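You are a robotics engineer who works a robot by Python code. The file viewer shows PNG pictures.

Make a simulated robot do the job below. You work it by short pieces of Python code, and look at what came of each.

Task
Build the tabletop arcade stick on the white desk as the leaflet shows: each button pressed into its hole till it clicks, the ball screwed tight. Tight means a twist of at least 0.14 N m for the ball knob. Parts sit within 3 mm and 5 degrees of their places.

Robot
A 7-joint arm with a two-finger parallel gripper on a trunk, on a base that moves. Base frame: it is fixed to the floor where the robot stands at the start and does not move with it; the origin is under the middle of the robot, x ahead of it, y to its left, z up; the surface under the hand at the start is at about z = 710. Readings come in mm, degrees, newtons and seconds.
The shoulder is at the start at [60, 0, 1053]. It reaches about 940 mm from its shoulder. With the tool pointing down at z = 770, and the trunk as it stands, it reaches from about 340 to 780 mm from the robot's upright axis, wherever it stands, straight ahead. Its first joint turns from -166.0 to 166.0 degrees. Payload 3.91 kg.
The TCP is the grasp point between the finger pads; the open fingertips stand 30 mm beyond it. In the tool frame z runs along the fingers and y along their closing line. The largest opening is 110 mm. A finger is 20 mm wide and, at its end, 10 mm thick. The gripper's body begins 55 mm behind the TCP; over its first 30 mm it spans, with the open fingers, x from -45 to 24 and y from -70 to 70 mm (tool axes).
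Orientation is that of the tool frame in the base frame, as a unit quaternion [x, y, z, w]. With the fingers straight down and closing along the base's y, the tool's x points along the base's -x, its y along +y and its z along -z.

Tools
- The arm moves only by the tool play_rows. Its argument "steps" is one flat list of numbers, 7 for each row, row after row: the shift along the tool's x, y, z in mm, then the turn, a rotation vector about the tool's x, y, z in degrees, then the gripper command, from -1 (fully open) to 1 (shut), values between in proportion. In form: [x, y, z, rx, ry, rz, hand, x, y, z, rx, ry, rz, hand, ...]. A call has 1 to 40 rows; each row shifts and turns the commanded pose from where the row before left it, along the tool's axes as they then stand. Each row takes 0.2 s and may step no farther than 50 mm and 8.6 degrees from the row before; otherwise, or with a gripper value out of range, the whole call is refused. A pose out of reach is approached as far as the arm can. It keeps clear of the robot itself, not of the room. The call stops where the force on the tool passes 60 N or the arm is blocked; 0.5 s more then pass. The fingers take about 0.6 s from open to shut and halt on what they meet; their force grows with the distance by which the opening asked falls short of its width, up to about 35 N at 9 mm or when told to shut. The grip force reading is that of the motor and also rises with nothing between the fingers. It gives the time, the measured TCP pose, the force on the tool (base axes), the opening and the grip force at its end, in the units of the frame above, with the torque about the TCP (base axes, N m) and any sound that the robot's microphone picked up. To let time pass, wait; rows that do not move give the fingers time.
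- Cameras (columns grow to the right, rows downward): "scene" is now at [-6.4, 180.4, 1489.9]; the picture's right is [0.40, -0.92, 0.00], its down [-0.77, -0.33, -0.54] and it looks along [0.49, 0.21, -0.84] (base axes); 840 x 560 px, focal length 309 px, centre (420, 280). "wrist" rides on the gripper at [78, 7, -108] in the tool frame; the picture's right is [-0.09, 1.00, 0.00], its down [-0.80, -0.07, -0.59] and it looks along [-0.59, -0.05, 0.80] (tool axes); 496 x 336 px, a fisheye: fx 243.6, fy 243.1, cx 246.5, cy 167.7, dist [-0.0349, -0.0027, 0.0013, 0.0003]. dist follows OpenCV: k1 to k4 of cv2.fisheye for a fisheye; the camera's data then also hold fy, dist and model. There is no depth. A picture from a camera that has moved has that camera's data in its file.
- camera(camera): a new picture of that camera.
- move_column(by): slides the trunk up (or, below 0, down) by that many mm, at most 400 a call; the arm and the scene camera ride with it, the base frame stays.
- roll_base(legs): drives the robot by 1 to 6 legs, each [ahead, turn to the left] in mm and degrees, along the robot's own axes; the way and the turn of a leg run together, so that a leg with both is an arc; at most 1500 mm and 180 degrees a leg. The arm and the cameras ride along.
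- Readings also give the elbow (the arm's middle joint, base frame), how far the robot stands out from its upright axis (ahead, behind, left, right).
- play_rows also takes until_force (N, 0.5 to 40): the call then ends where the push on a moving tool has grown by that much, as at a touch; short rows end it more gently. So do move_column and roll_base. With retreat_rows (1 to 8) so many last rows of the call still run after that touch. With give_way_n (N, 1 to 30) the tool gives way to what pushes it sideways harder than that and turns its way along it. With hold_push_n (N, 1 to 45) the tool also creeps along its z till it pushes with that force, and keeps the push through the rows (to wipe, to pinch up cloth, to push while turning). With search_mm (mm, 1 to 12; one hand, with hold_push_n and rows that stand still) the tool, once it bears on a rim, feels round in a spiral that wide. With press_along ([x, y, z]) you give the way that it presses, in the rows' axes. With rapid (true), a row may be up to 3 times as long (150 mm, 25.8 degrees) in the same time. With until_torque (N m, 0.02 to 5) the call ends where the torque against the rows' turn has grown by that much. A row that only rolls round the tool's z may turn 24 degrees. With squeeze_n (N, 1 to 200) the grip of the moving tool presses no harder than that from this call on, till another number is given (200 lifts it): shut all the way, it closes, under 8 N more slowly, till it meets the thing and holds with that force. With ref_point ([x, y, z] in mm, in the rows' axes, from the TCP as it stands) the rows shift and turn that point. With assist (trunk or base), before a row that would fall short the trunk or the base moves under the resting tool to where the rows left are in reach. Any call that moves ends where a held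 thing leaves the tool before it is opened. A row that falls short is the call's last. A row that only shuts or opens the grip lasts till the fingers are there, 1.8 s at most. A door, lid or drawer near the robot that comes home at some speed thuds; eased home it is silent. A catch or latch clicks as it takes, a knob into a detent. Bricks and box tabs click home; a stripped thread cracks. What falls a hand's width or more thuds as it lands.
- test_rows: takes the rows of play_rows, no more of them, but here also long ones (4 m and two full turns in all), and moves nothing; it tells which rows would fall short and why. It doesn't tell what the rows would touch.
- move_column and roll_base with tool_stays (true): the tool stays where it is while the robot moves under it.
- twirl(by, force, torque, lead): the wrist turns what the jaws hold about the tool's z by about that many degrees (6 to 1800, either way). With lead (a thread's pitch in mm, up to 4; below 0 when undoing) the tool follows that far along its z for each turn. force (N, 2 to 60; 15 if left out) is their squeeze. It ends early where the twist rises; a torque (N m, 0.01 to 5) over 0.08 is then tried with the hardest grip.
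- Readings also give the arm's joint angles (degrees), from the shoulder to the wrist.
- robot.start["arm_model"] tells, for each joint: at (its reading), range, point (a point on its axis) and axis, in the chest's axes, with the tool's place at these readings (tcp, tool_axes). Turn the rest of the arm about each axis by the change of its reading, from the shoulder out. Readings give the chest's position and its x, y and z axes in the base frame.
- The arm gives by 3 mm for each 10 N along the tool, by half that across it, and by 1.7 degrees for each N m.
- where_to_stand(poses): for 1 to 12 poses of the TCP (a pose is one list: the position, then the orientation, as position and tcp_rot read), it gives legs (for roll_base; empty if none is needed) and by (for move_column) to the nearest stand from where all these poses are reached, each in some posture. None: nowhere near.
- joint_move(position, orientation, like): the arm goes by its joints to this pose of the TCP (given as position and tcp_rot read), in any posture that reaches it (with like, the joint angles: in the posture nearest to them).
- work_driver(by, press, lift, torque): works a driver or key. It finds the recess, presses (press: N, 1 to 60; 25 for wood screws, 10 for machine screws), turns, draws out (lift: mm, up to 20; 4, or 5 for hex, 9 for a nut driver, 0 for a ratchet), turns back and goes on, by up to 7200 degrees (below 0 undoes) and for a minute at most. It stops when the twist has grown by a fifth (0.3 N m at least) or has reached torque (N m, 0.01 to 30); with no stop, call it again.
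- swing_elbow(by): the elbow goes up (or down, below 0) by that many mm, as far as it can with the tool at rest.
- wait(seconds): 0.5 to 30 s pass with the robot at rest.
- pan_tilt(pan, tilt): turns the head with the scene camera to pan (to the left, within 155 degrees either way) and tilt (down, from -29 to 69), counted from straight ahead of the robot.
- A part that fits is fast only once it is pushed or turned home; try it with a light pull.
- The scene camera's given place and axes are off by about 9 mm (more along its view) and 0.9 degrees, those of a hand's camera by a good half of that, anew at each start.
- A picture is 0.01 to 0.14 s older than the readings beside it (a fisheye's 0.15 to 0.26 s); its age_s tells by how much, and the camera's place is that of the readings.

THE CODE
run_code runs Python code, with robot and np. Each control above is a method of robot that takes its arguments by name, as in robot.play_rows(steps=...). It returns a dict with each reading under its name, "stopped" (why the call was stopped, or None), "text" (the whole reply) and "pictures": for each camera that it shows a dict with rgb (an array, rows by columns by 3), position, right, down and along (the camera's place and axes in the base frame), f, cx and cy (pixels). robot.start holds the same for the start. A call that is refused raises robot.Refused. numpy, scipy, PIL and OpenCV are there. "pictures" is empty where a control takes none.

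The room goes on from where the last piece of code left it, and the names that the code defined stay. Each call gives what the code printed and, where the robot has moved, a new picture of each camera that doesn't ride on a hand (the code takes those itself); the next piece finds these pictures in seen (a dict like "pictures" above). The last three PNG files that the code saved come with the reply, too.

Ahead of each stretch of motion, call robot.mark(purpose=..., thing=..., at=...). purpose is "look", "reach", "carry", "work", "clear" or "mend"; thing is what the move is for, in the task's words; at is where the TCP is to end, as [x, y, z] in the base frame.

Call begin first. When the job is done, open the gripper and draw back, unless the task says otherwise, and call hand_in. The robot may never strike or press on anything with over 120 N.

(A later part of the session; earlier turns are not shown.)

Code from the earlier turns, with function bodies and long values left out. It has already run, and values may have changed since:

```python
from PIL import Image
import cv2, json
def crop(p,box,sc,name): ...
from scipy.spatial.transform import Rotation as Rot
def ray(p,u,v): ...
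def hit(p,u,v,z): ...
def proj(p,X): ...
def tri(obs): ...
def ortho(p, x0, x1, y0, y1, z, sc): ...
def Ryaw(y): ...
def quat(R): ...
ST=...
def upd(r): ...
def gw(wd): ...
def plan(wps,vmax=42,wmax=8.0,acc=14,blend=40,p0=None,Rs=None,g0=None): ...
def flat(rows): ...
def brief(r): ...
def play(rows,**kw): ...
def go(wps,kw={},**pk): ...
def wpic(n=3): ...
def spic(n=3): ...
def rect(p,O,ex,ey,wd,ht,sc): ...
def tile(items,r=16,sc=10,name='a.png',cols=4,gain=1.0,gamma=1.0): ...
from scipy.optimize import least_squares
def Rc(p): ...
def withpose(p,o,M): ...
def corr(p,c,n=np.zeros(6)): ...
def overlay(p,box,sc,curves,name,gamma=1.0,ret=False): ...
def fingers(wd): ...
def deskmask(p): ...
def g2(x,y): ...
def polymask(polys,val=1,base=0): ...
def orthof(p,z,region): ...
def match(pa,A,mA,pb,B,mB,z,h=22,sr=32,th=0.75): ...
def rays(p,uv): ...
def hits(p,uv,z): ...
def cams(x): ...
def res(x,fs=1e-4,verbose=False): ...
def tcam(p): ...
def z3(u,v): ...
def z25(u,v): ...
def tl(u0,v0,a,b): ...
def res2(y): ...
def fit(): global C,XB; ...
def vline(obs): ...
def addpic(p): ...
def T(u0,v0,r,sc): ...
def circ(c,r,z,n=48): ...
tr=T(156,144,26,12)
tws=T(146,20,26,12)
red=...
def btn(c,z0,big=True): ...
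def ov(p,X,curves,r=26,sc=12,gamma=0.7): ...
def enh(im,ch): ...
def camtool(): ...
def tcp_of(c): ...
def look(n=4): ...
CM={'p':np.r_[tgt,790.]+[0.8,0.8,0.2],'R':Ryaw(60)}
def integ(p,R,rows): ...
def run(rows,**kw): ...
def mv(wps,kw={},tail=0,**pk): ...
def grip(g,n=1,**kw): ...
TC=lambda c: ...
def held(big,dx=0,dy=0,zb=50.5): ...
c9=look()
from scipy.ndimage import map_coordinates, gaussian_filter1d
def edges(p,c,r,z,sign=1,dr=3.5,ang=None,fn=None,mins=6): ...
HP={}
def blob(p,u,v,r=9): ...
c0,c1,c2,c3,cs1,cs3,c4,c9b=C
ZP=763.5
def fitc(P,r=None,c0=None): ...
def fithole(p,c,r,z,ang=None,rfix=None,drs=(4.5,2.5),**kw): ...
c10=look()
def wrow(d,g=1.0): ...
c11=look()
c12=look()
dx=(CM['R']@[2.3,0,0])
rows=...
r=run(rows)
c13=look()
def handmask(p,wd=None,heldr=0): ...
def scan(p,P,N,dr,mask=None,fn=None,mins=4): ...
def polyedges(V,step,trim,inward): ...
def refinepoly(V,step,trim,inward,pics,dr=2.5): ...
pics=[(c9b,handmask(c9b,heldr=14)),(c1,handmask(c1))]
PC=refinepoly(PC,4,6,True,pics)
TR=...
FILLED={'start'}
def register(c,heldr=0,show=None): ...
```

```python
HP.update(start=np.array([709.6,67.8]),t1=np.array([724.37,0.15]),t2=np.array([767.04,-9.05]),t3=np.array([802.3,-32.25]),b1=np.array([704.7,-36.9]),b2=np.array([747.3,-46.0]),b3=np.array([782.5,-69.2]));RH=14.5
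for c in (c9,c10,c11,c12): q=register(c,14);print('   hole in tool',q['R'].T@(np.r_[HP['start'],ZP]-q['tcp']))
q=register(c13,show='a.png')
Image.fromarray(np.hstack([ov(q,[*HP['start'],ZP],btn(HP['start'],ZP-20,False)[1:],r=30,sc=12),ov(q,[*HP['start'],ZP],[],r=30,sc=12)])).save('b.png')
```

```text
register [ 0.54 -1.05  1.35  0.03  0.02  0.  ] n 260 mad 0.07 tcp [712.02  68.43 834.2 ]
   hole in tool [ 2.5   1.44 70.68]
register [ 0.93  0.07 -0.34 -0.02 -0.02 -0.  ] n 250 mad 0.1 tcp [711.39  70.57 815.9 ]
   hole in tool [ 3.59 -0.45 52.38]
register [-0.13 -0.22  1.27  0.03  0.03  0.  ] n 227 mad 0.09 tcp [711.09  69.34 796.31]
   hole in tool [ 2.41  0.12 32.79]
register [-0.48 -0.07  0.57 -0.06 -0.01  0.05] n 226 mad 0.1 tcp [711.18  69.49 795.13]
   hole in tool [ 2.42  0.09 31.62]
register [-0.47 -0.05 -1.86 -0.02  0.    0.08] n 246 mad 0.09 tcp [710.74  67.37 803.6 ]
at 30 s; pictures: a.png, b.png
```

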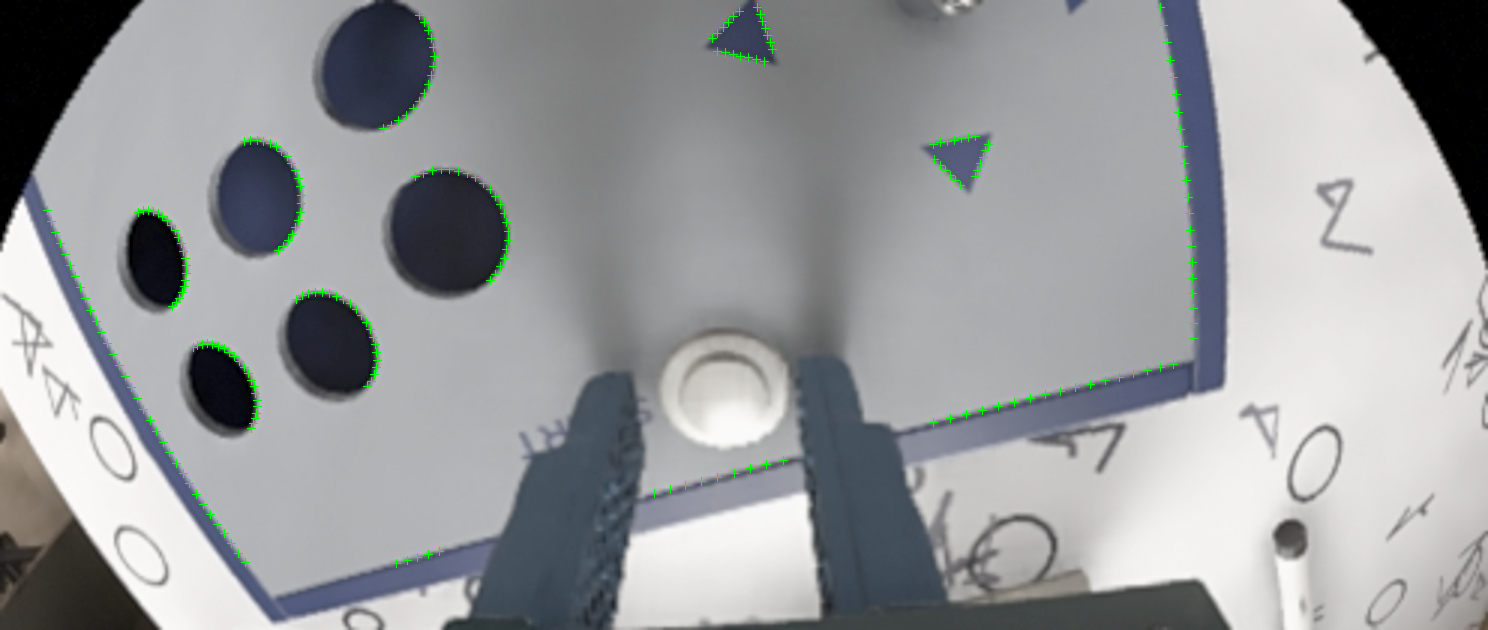

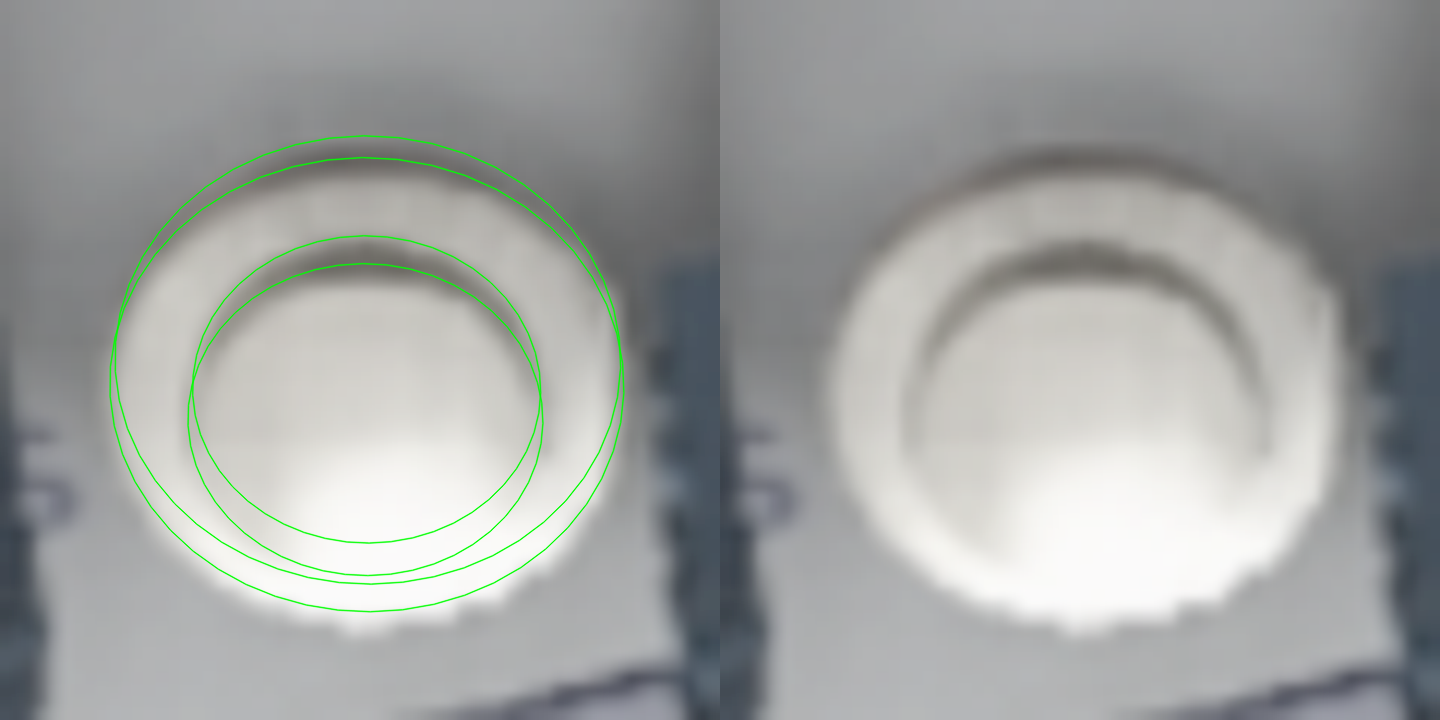

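```python
r=run([wrow([0,0,0.7],1)]*3+[wrow([0,0,-2],1)]*6+[wrow([0,0,0],1)]*2);print(r['text'])
q=register(look())
```

```text
t 32.7 pos [710.8, 69.1, 802.5] yaw 49.8 z [0.003, 0.003, -1.0] F [-1.2, 1.4, 16.3] T [-0.01, 0.09, -0.04] w 0.1 gf 27.2 stopped None q [35.8, 50.0, 5.5, 94.4, -7.0, 35.7, -44.0]
    {'mean force': [-1.34, 0.77, 16.36], "joints allow a turn about the tool's z of": [270.0, -170.0], 'heard': 'snap'}
    read-cmd [0.95 1.48 4.7 ] rot [ 0.2  -0.16 -0.2 ]
time_s: 32.7
position: [710.8, 69.1, 802.5]
tcp_rot: [-0.421, 0.907, 0.001, 0.002]
ft_force: [-1.2, 1.4, 16.3]
mean force: [-1.34, 0.77, 16.36]
torque: [-0.01, 0.09, -0.04]
width: 0.1
grasp_force: 27.2
joint angles: [35.8, 50.0, 5.5, 94.4, -7.0, 35.7, -44.0]
elbow: [474.8, 49.9, 1268.6]
joints allow a turn about the tool's z of: [270.0, -170.0]
trunk travel left (down, up): [-498.0, 112.0]
robot x, y, heading: [110.0, 35.8, 32.3]
stands out: [585.0, 255.0, 270.0, 351.0]
chest position: [110.5, 33.2, 1054.1]
chest axes: [[0.8441, 0.5363, 0.001], [-0.5363, 0.8441, -0.0006], [-0.0011, 0.0, 1.0]]
head pan, tilt: [23.3, 57.5]
heard: snap
cam-derived tcp [709.83  68.27 802.59] read [710.8  69.1 802.5]
register [ 0.58 -0.35  0.41  0.01 -0.02  0.05] n 248 mad 0.09 tcp [710.9   68.33 802.96]
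at 33 s; pictures: scene
```

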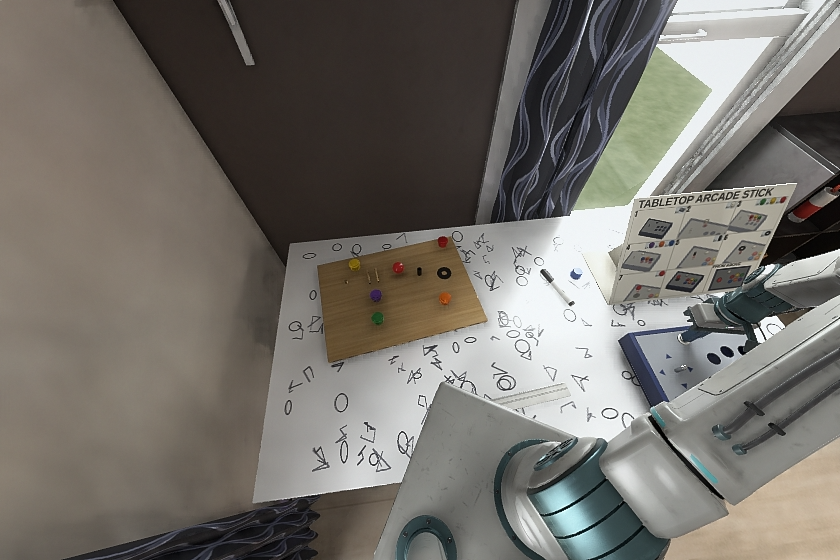

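```python
ZB=716.8
BP={}
BP['red']=fitc(hits(c4,red['fl'],738.4))[0][:2]
for n,uv in dict(yellow=(389,119,505,835),purple=(367,52,838,803),orange=(236,28,1125,800)).items(): BP[n]=hit(c3,*tl(*uv),744)[:2]
BP['green']=hit(c3,*z3(1108,20),744)[:2]
print(BP,'washer',tri([(c2,*z3(1210,262)),(c3,*z3(702,267)),(c4,*tws([(910,243)])[0])])[0],'corner',tri([(c2,*z3(1210,465)),(c3,*z3(652,499)),(c4,*tr([(157,601)])[0])])[0])
CM['p']=CM['p']+[0,0,-1.0]
def reach(n,yaw=55,z=795,g=gw(30),name=None,via=None):
    robot.mark(purpose='reach',thing=name or n+' button',at=[*map(float,BP[n]),771.])
    p=CM['p'].copy()
    wps=[([p[0],p[1],868],None,ST['g'])]+([(via,None,g)] if via is not None else [])+[([*BP[n],845],Ryaw(yaw),g),([*BP[n],z],None,None)]
    return mv(wps,blend=[40]+([150] if via is not None else [])+[40],acc=11,tail=1)
r=reach('red')
c=look()
def chroma(g): return g/(g.sum(-1,keepdims=True)+12)
def silhouette(c,xy,rings,zr,n=72):
    t=np.linspace(0,2*np.pi,n,endpoint=False);U=np.c_[np.cos(t),np.sin(t)];best=np.zeros(n);Nn=np.zeros((n,2));o=c['position']
    for r_,z in rings:
        k=(zr-o[2])/(z-o[2]);cc=o[:2]+k*(xy-o[:2])-xy;b=U@cc;disc=b*b-cc@cc+(k*r_)**2
        d=np.where(disc>0,b+np.sqrt(np.maximum(disc,0)),0);m=d>best;best[m]=d[m];Nn[m]=(U[m]*d[m,None]-cc)/(k*r_)
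    return np.c_[xy+U*best[:,None],np.full(n,zr)],np.c_[Nn,np.zeros(n)]
def fitsil(c,xy,rings,zr,fn,mask,mins=2,drs=(6,3,2)):
    xy=np.array(xy,float)
    for dr in drs:
        P,N=silhouette(c,xy,rings,zr);uv,ok=scan(c,P,N,dr,mask,fn,mins)
        e=((hits(c,uv[ok],zr)-P[ok])*N[ok]).sum(1);A=np.c_[N[ok,:2],np.ones(ok.sum())]
        o=least_squares(lambda x:np.r_[A@x-e,x[2]*1.0],np.zeros(3),loss='soft_l1',f_scale=0.25);xy=xy+o.x[:2]
    print('fit',xy,'dr',o.x[2].round(2),'n',ok.sum(),'mad',np.median(np.abs(o.fun)).round(2))
    return xy
COL=dict(red=(150,25,25),yellow=(150,125,10),green=(20,110,40),blue=(30,80,180),orange=(190,90,20),purple=(70,35,110))
def colfn(n):
    k=chroma(np.array(COL[n],float));return lambda g: 400*np.linalg.norm(chroma(g)-k,axis=-1)
def rings(z0,sg=1): return [(14.4,z0+sg*h) for h in (0.7,5,10,15,19)]+[(16.5,z0+sg*20),(16.5,z0+sg*23),(12.6,z0+sg*27.3)]
def fitbtn(c,n):
    xy=fitsil(c,BP[n],rings(ZB),ZB+22,colfn(n),handmask(c));print(n,'moved by',xy-BP[n],'in tool',c['R'].T@(np.r_[xy,ZB+23.5]-c['tcp']));BP[n]=xy
    Image.fromarray(np.hstack([ov(c,[*xy,735],btn(xy,ZB),r=45,sc=8),ov(c,[*xy,735],[],r=45,sc=8)])).save('b.png');return xy
xy=fitbtn(c,'red')
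```

```text
{'red': array([431.67, 683.4 ]), 'yellow': array([159.15, 763.14]), 'purple': array([154.45, 631.59]), 'orange': array([309.58, 511.28]), 'green': array([124.08, 566.84])} washer [367.28 590.48 718.48] corner [476.08 696.89 717.25]
t 37.8 pos [431.7, 683.9, 796.8] yaw 55.2 z [0.007, 0.008, -1.0] F [1.1, 0.7, -0.1] T [-0.01, 0.0, 0.02] w 29.9 gf 0.0 stopped None q [-31.8, 66.9, 4.9, 57.4, -5.7, 55.4, 14.3]
    {"joints allow a turn about the tool's z of": [180.0, -210.0]}
    read-cmd [0.03 0.5  1.8 ] rot [ 0.47 -0.4   0.18]
cam-derived tcp [432.49 683.53 797.19] read [431.7 683.9 796.8]
fit [431.2 684.7] dr -0.91 n 62 mad 0.4
red moved by [-0.47  1.3 ] in tool [ 0.29  1.34 56.7 ]
at 38 s; pictures: scene, b.png
```

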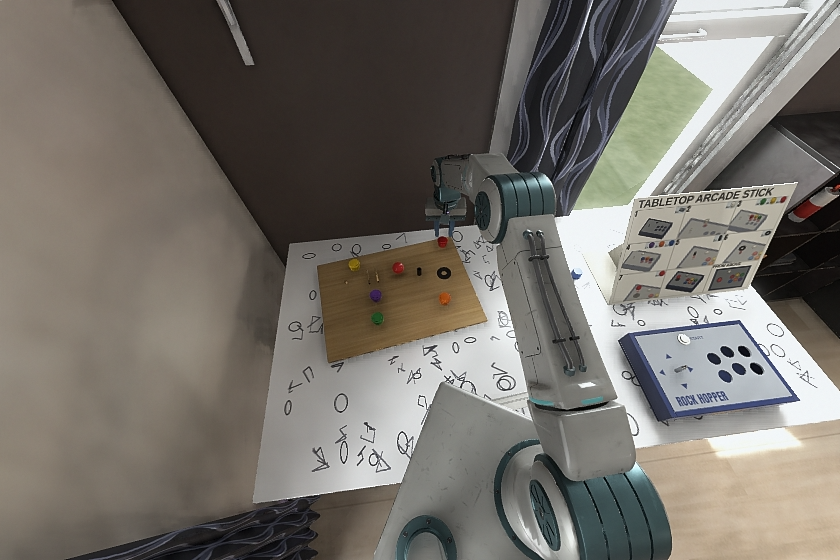

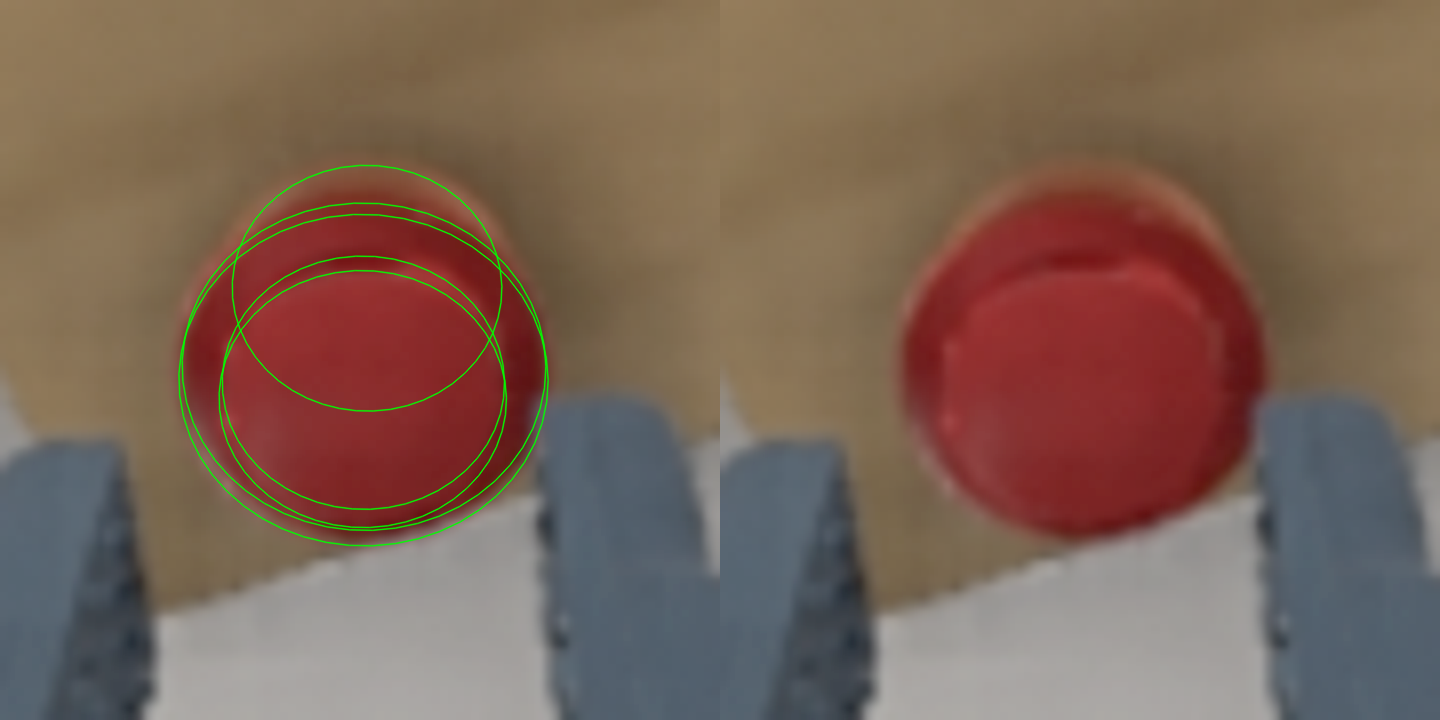

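```python
CM['R']=Rot.from_rotvec(np.radians([0.33,-0.28,0])).as_matrix()@CM['R']
def descend(c,xy,z=771.2,yaw=55):
    d=np.r_[xy,z]-c['tcp'];p=CM['p'].copy()
    r=mv([(p+d*[1,1,0.55],Ryaw(yaw),None),(p+d,None,None)],kw=dict(until_force=5),acc=3.5,vmax=5,blend=5)
    c=look();return c
ZT=31.6
def heldc(dx=0,dy=0): return [circ([dx,dy],14.2,ZT+23.7),circ([dx,dy],16.5,ZT),circ([dx,dy],12.6,ZT-3.5)]
def showheld(c,dx=0,dy=0,name='b.png'):
    Image.fromarray(np.hstack([ov(TC(c),[0,0,38],heldc(dx,dy),r=45,sc=8),ov(TC(c),[0,0,38],[],r=45,sc=8)])).save(name)
c=descend(c,xy);showheld(c)
```

```text
t 39.5 pos [431.6, 685.6, 772.1] yaw 55.2 z [0.003, -0.001, -1.0] F [-0.2, -0.8, 5.5] T [-0.04, -0.01, 0.02] w 29.9 gf 0.3 stopped None q [-32.0, 70.0, 4.8, 55.3, -5.7, 55.0, 14.3]
    {"joints allow a turn about the tool's z of": [180.0, -210.0]}
    read-cmd [0.82 1.22 2.9 ] rot [-0.05 -0.15  0.18]
cam-derived tcp [430.79 685.24 773.86] read [431.6 685.6 772.1]
at 40 s; pictures: scene, b.png
```

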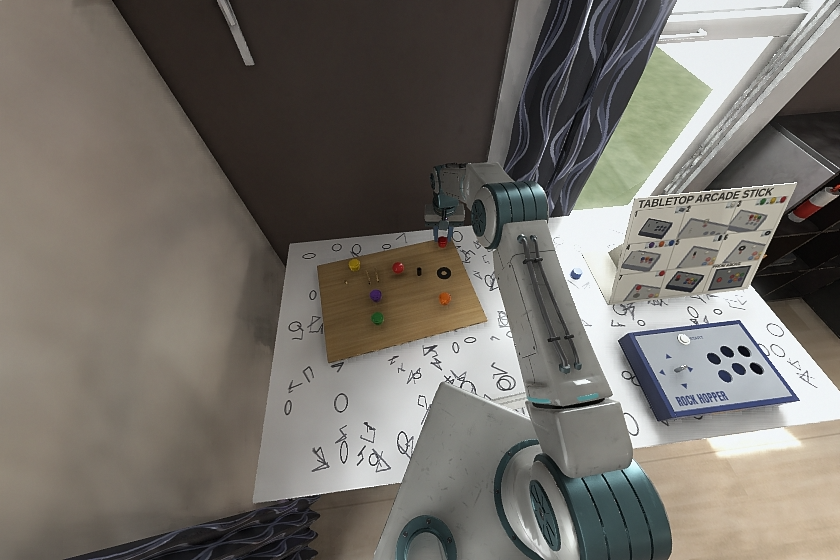

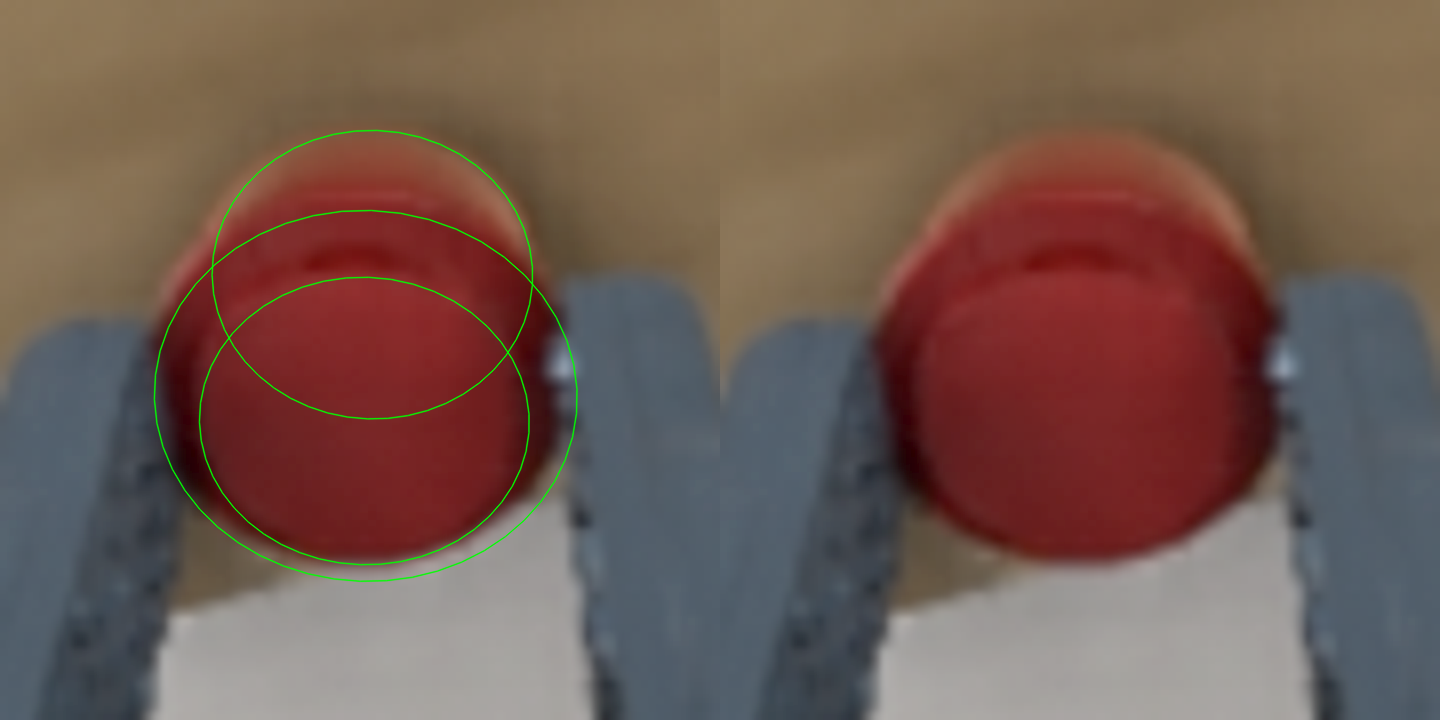

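```python
r=run([wrow([0,0,0.8],1),wrow([0,0,0],1)])
c=look();showheld(c)
```

```text
t 40.3 pos [431.4, 685.9, 772.1] yaw 55.2 z [0.003, -0.001, -1.0] F [0.0, 0.3, 5.0] T [-0.01, 0.04, 0.02] w 22.9 gf 34.8 stopped None q [-32.1, 70.0, 4.8, 55.3, -5.7, 54.9, 14.3]
    {"joints allow a turn about the tool's z of": [180.0, -210.0]}
    read-cmd [0.62 1.52 2.1 ] rot [-0.05 -0.15  0.18]
cam-derived tcp [430.65 685.51 773.92] read [431.4 685.9 772.1]
at 40 s; pictures: scene, b.png
```

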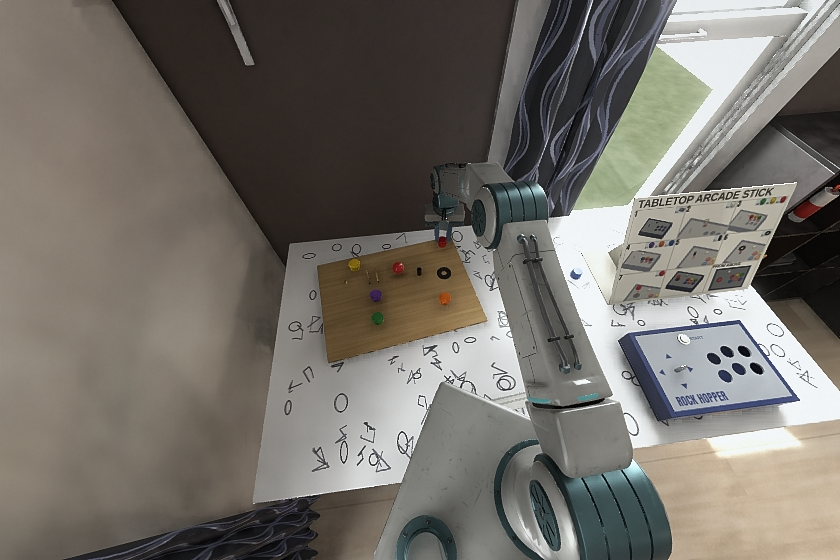

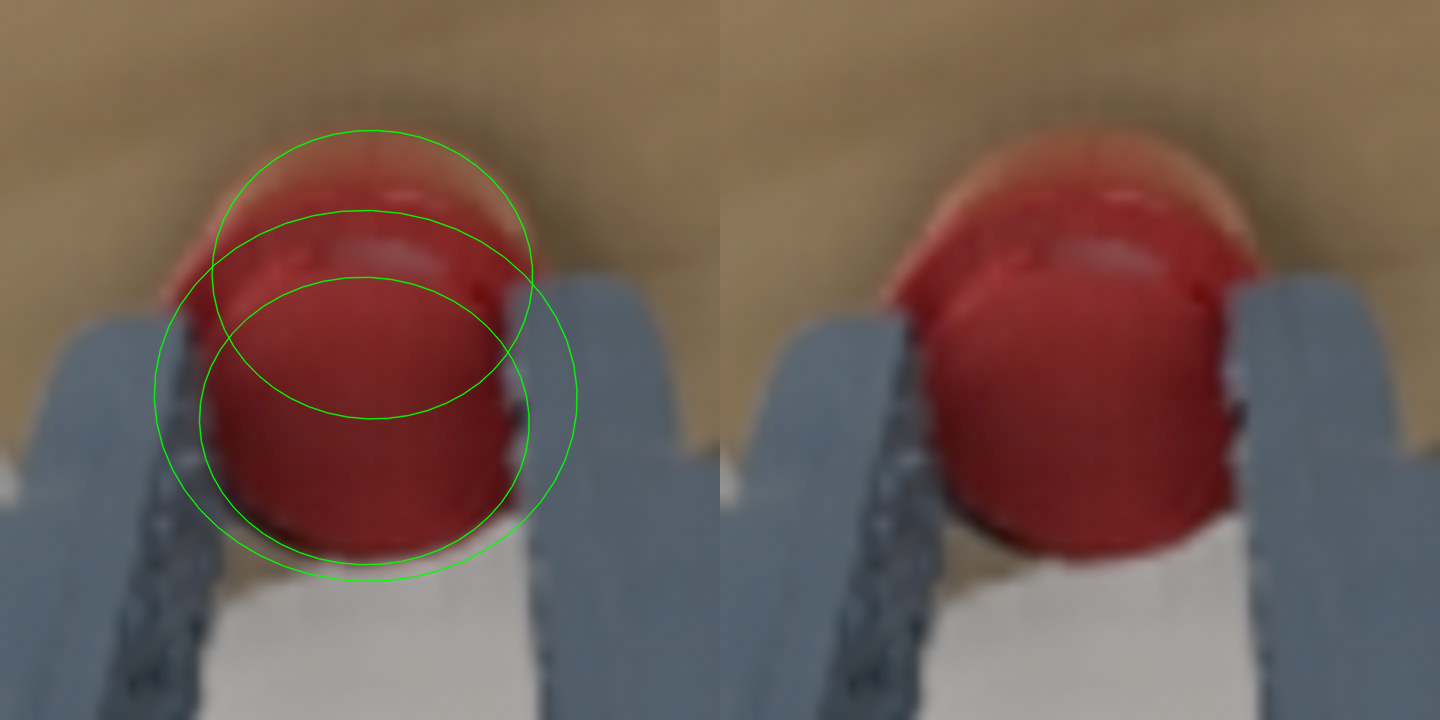

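```python
ZF=55.6
def carry(n,h,dx=0.6,yaw=50,via=None,z=829.5):
    Rh=Ryaw(yaw);t=HP[h]-(Rh@[dx,0,0])[:2]
    robot.mark(purpose='carry',thing=n+' button',at=[*map(float,t),799.])
    p=CM['p'].copy()
    wps=[(p+[0,0,75],None,1)]+([(via,None,1)] if via is not None else [])+[([*t,880],Rh,None),([*t,z],None,None)]
    return mv(wps,blend=[50]+([150] if via is not None else [])+[40],acc=10,tail=1)
def aim(n,h):
    c=look();q=register(c,17);tc=TC(c)
    m=handmask(c)
    # the far side of cap and rim stands out against the panel; the foot's near side against the hole
    rg=[(14.4,ZF-0.7),(14.75,ZF-5),(14.75,ZF-15),(16.5,ZF-20),(16.5,ZF-22.5),(12.5,ZF-27.3)]
    e=edges(tc,[0.5,0],14.4,ZF-0.7,sign=-1,ang=np.arange(-48,49,4),fn=lambda g:g.max(2),mins=2,dr=2.5);ft=fitc(hits(tc,e,ZF-0.7),14.4,[0,0])
    hl=q['R'].T@(np.r_[HP[h],ZP]-q['tcp']);print('foot',ft,len(e),'hole in tool',hl)
    Image.fromarray(np.hstack([ov(tc,[0,0,42],[circ(ft[0],r_,z_) for r_,z_ in (rg[0],rg[4],rg[5])],r=40,sc=9),ov(tc,[0,0,42],[],r=40,sc=9)])).save('b.png')
    d=np.r_[HP[h],ZP]-(q['tcp']+q['R']@[*ft[0],ZF]);print('to go',d);return q,d
r=carry('red','t1')
q,d=aim('red','t1')
```

```text
t 45.7 pos [725.4, 4.2, 829.9] yaw 50.1 z [-0.0, -0.004, -1.0] F [-0.5, -0.7, 0.1] T [0.01, -0.01, 0.0] w 22.9 gf 34.4 stopped None q [41.8, 48.7, 4.8, 90.7, -5.9, 40.8, -51.7]
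    {"joints allow a turn about the tool's z of": [270.0, -160.0]}
    read-cmd [0.64 3.59 0.4 ] rot [-0.26  0.01  0.05]
cam-derived tcp [726.65   2.41 831.01] read [725.4   4.2 829.9]
register [-0.22 -1.17  0.91  0.   -0.04 -0.08] n 263 mad 0.13 tcp [725.81   2.14 831.37]
foot (array([ 0.66, -0.19]), 0.12) 25 hole in tool [ 2.23 -0.02 67.88]
to go [ -1.14  -1.14 -12.27]
at 46 s; pictures: scene, b.png
```

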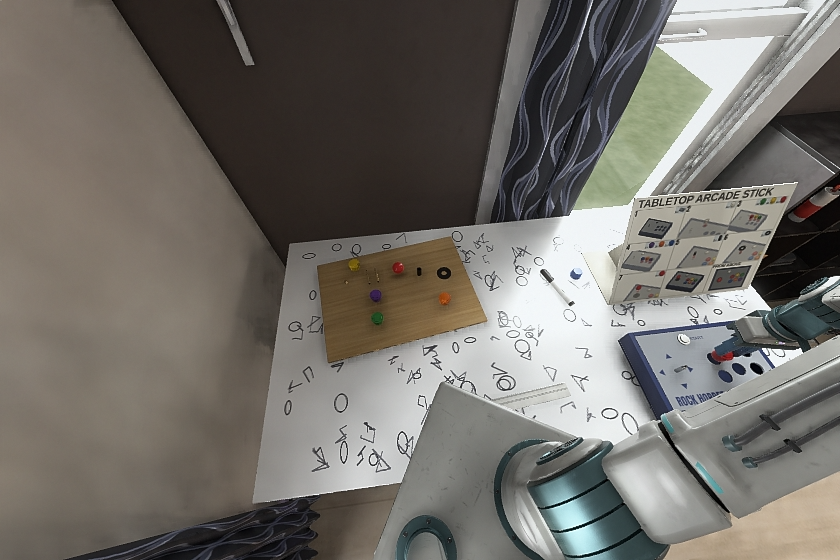

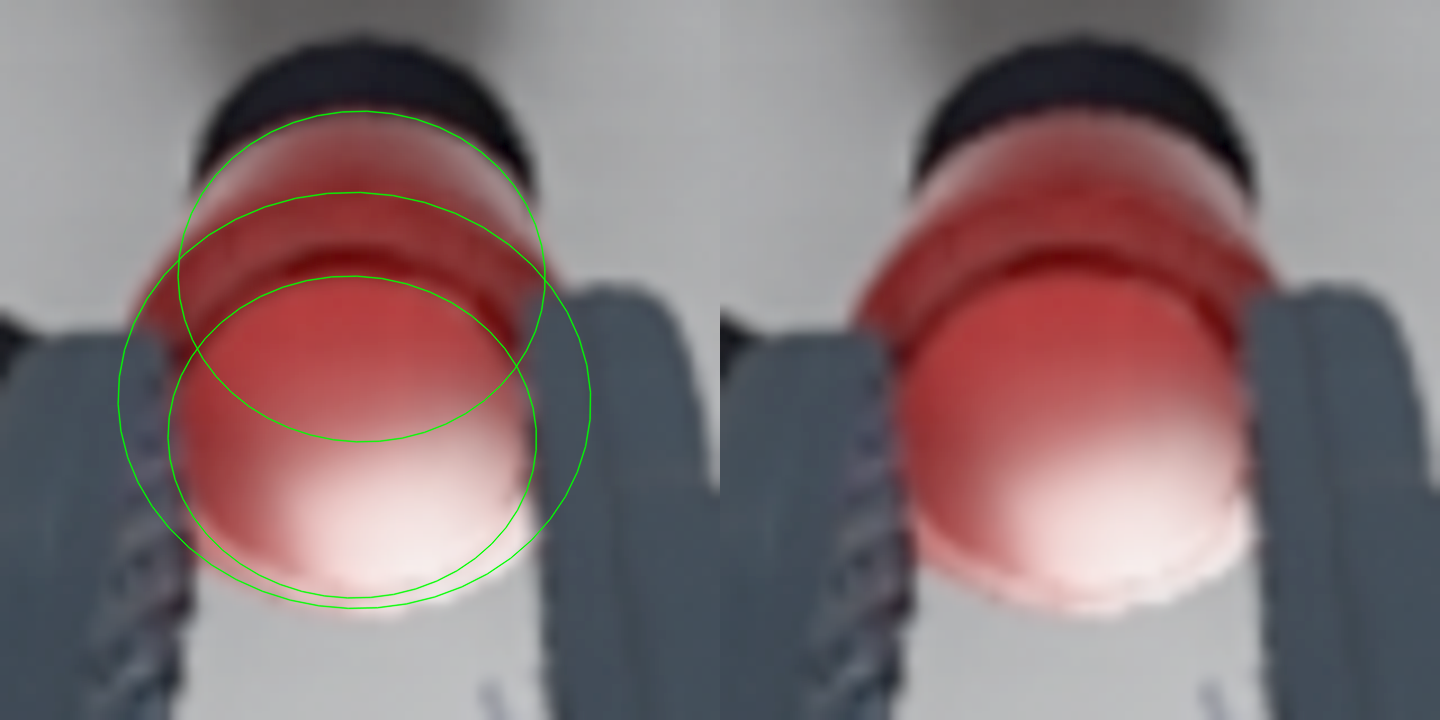

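```python
def insert(n,h,d):
    robot.mark(purpose='work',thing=n+' button',at=[*map(float,HP[h]),799.])
    hgt=-d[2];n1=max(1,int(np.ceil((hgt-2)/4)))
    rows=[wrow([d[0]/n1,d[1]/n1,-(hgt-2)/n1])]*n1+[wrow([0,0,-2.5])]*2+[wrow([0,0,-4])]*4
    r=run(rows,until_force=5)
    c=look();q=register(c,17);print('hole in tool',q['R'].T@(np.r_[HP[h],ZP]-q['tcp']));showheld(c);return r,q
r,q=insert('red','t1',d)
```

```text
t 47.9 pos [724.7, 1.6, 799.7] yaw 50.1 z [0.001, -0.002, -1.0] F [0.9, 2.9, 0.1] T [0.1, -0.05, -0.03] w 22.9 gf 34.7 stopped None q [42.0, 51.9, 4.7, 90.4, -6.1, 37.7, -51.8]
    {"joints allow a turn about the tool's z of": [270.0, -160.0]}
    read-cmd [1.08 2.13 1.47] rot [-0.1  -0.05  0.05]
cam-derived tcp [725.12   2.24 799.96] read [724.7   1.6 799.7]
register [-0.16 -1.17  1.57 -0.05 -0.02 -0.1 ] n 227 mad 0.12 tcp [724.74   0.75 801.4 ]
hole in tool [ 0.66  0.02 37.9 ]
at 48 s; pictures: scene, b.png
```

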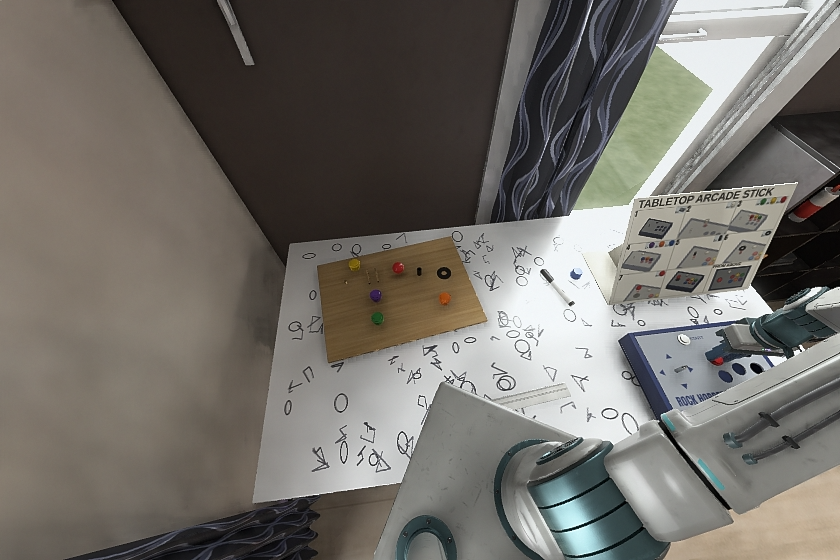

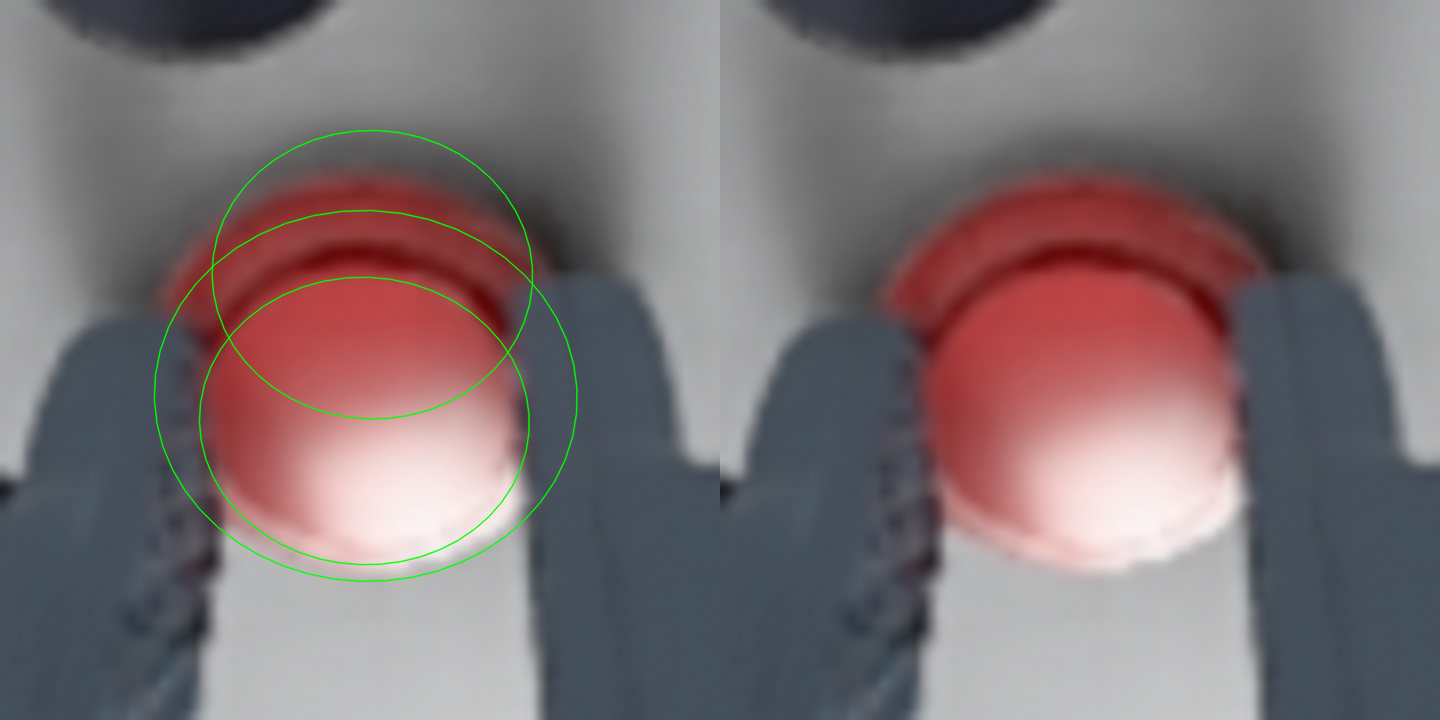

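```python
def press(h,dz=9.0,lat=None):
    F=np.array(ST['last']['ft_force']);lat=np.clip(F[:2]*0.15,-0.6,0.6) if lat is None else lat
    r=run([wrow([lat[0]/4,lat[1]/4,-dz/4])]*4+[wrow([0,0,0])])
    q=register(look(),17);print('hole in tool',q['R'].T@(np.r_[HP[h],ZP]-q['tcp']),'HEARD',r.get('heard'));return r
r=press('t1')
```

```text
t 49.0 pos [725.4, 1.6, 798.8] yaw 50.0 z [0.004, -0.003, -1.0] F [-1.8, 2.8, 16.5] T [0.07, 0.1, 0.03] w 22.9 gf 34.9 stopped None q [41.9, 52.3, 4.6, 90.1, -6.1, 37.7, -51.7]
    {"joints allow a turn about the tool's z of": [270.0, -160.0], 'heard': 'snap'}
    read-cmd [1.65 1.7  9.57] rot [-0.16 -0.2  -0.05]
cam-derived tcp [726.62   1.94 798.46] read [725.4   1.6 798.8]
register [-0.84 -0.63 -0.17 -0.01  0.02 -0.08] n 224 mad 0.12 tcp [725.17   1.14 798.46]
hole in tool [ 1.26  0.11 34.96] HEARD snap
at 49 s; pictures: scene
```

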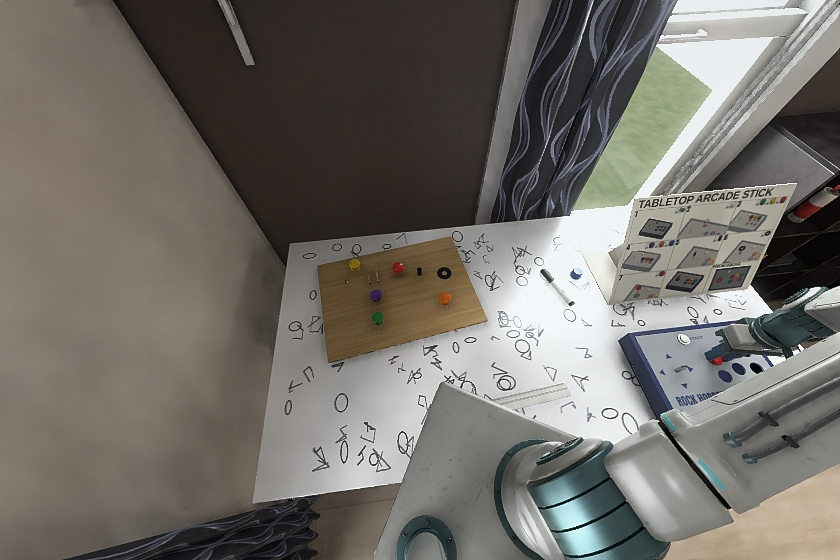

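```python
def pull(h,dz=9.5):
    r=run([wrow([0,0,dz*0.5]),wrow([0,0,dz*0.35]),wrow([0,0,dz*0.15]),wrow([0,0,0])])
    q=register(look(),17);hz=q['R'].T@(np.r_[HP[h],ZP]-q['tcp']);print('pull',r['ft_force'],'hole in tool',hz);return r,hz
r,hz=pull('t1')
```

```text
t 49.9 pos [725.4, 1.6, 798.9] yaw 49.8 z [0.003, -0.003, -1.0] F [3.9, 0.9, -5.0] T [0.02, -0.09, 0.01] w 22.9 gf 34.8 stopped None q [41.9, 51.9, 4.6, 90.5, -6.1, 37.5, -51.7]
    {"joints allow a turn about the tool's z of": [270.0, -160.0]}
    read-cmd [1.65 1.7  0.17] rot [-0.16 -0.2  -0.2 ]
cam-derived tcp [726.61   1.99 798.53] read [725.4   1.6 798.9]
register [-0.84 -0.66 -0.24 -0.    0.06 -0.  ] n 224 mad 0.13 tcp [725.17   1.14 798.47]
pull [3.9, 0.9, -5.0] hole in tool [ 1.25  0.09 34.97]
at 50 s; pictures: scene
```

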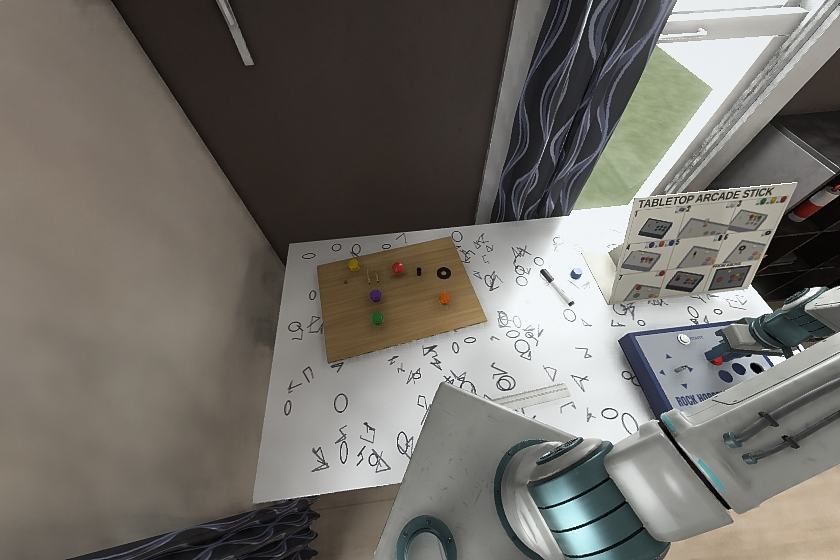

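```python
CM['p']=CM['p']+[0.6,1.3,1.5]
def release(n,h):
    FILLED.add(h)
    robot.mark(purpose='clear',thing=n+' button',at=[*map(float,HP[h]),860.])
    return run([wrow([0,0,0],gw(30))])
release('red','t1')
r=reach('yellow',yaw=75,z=792)
c=look();xy=fitbtn(c,'yellow');cy=c;crop(c,(0,0,496,230),3,'a.png')
```

```text
t 50.9 pos [725.1, 1.6, 799.3] yaw 49.8 z [0.004, -0.0, -1.0] F [0.1, -0.6, 0.1] T [0.04, 0.03, 0.02] w 29.7 gf 0.1 stopped None q [41.9, 52.0, 4.7, 90.5, -6.1, 37.6, -51.7]
    {'mean force': [0.3, 0.35, -1.14], "joints allow a turn about the tool's z of": [270.0, -160.0]}
    read-cmd [ 0.75  0.4  -0.93] rot [-0.01 -0.26 -0.2 ]
t 57.6 pos [157.6, 763.7, 793.4] yaw 74.9 z [0.001, -0.002, -1.0] F [0.2, 0.0, 0.4] T [0.04, 0.0, -0.01] w 29.7 gf 0.1 stopped None q [-55.0, 72.3, 7.8, 46.7, -8.5, 61.4, 19.0]
    {"joints allow a turn about the tool's z of": [170.0, -200.0]}
    read-cmd [-1.55  0.56  1.4 ] rot [-0.09 -0.07 -0.11]
cam-derived tcp [158.29 762.74 793.68] read [157.6 763.7 793.4]
fit [158.05 766.47] dr -0.85 n 55 mad 0.26
yellow moved by [-1.1   3.34] in tool [-3.21  0.82 53.24]
at 58 s; pictures: scene, b.png, a.png
```

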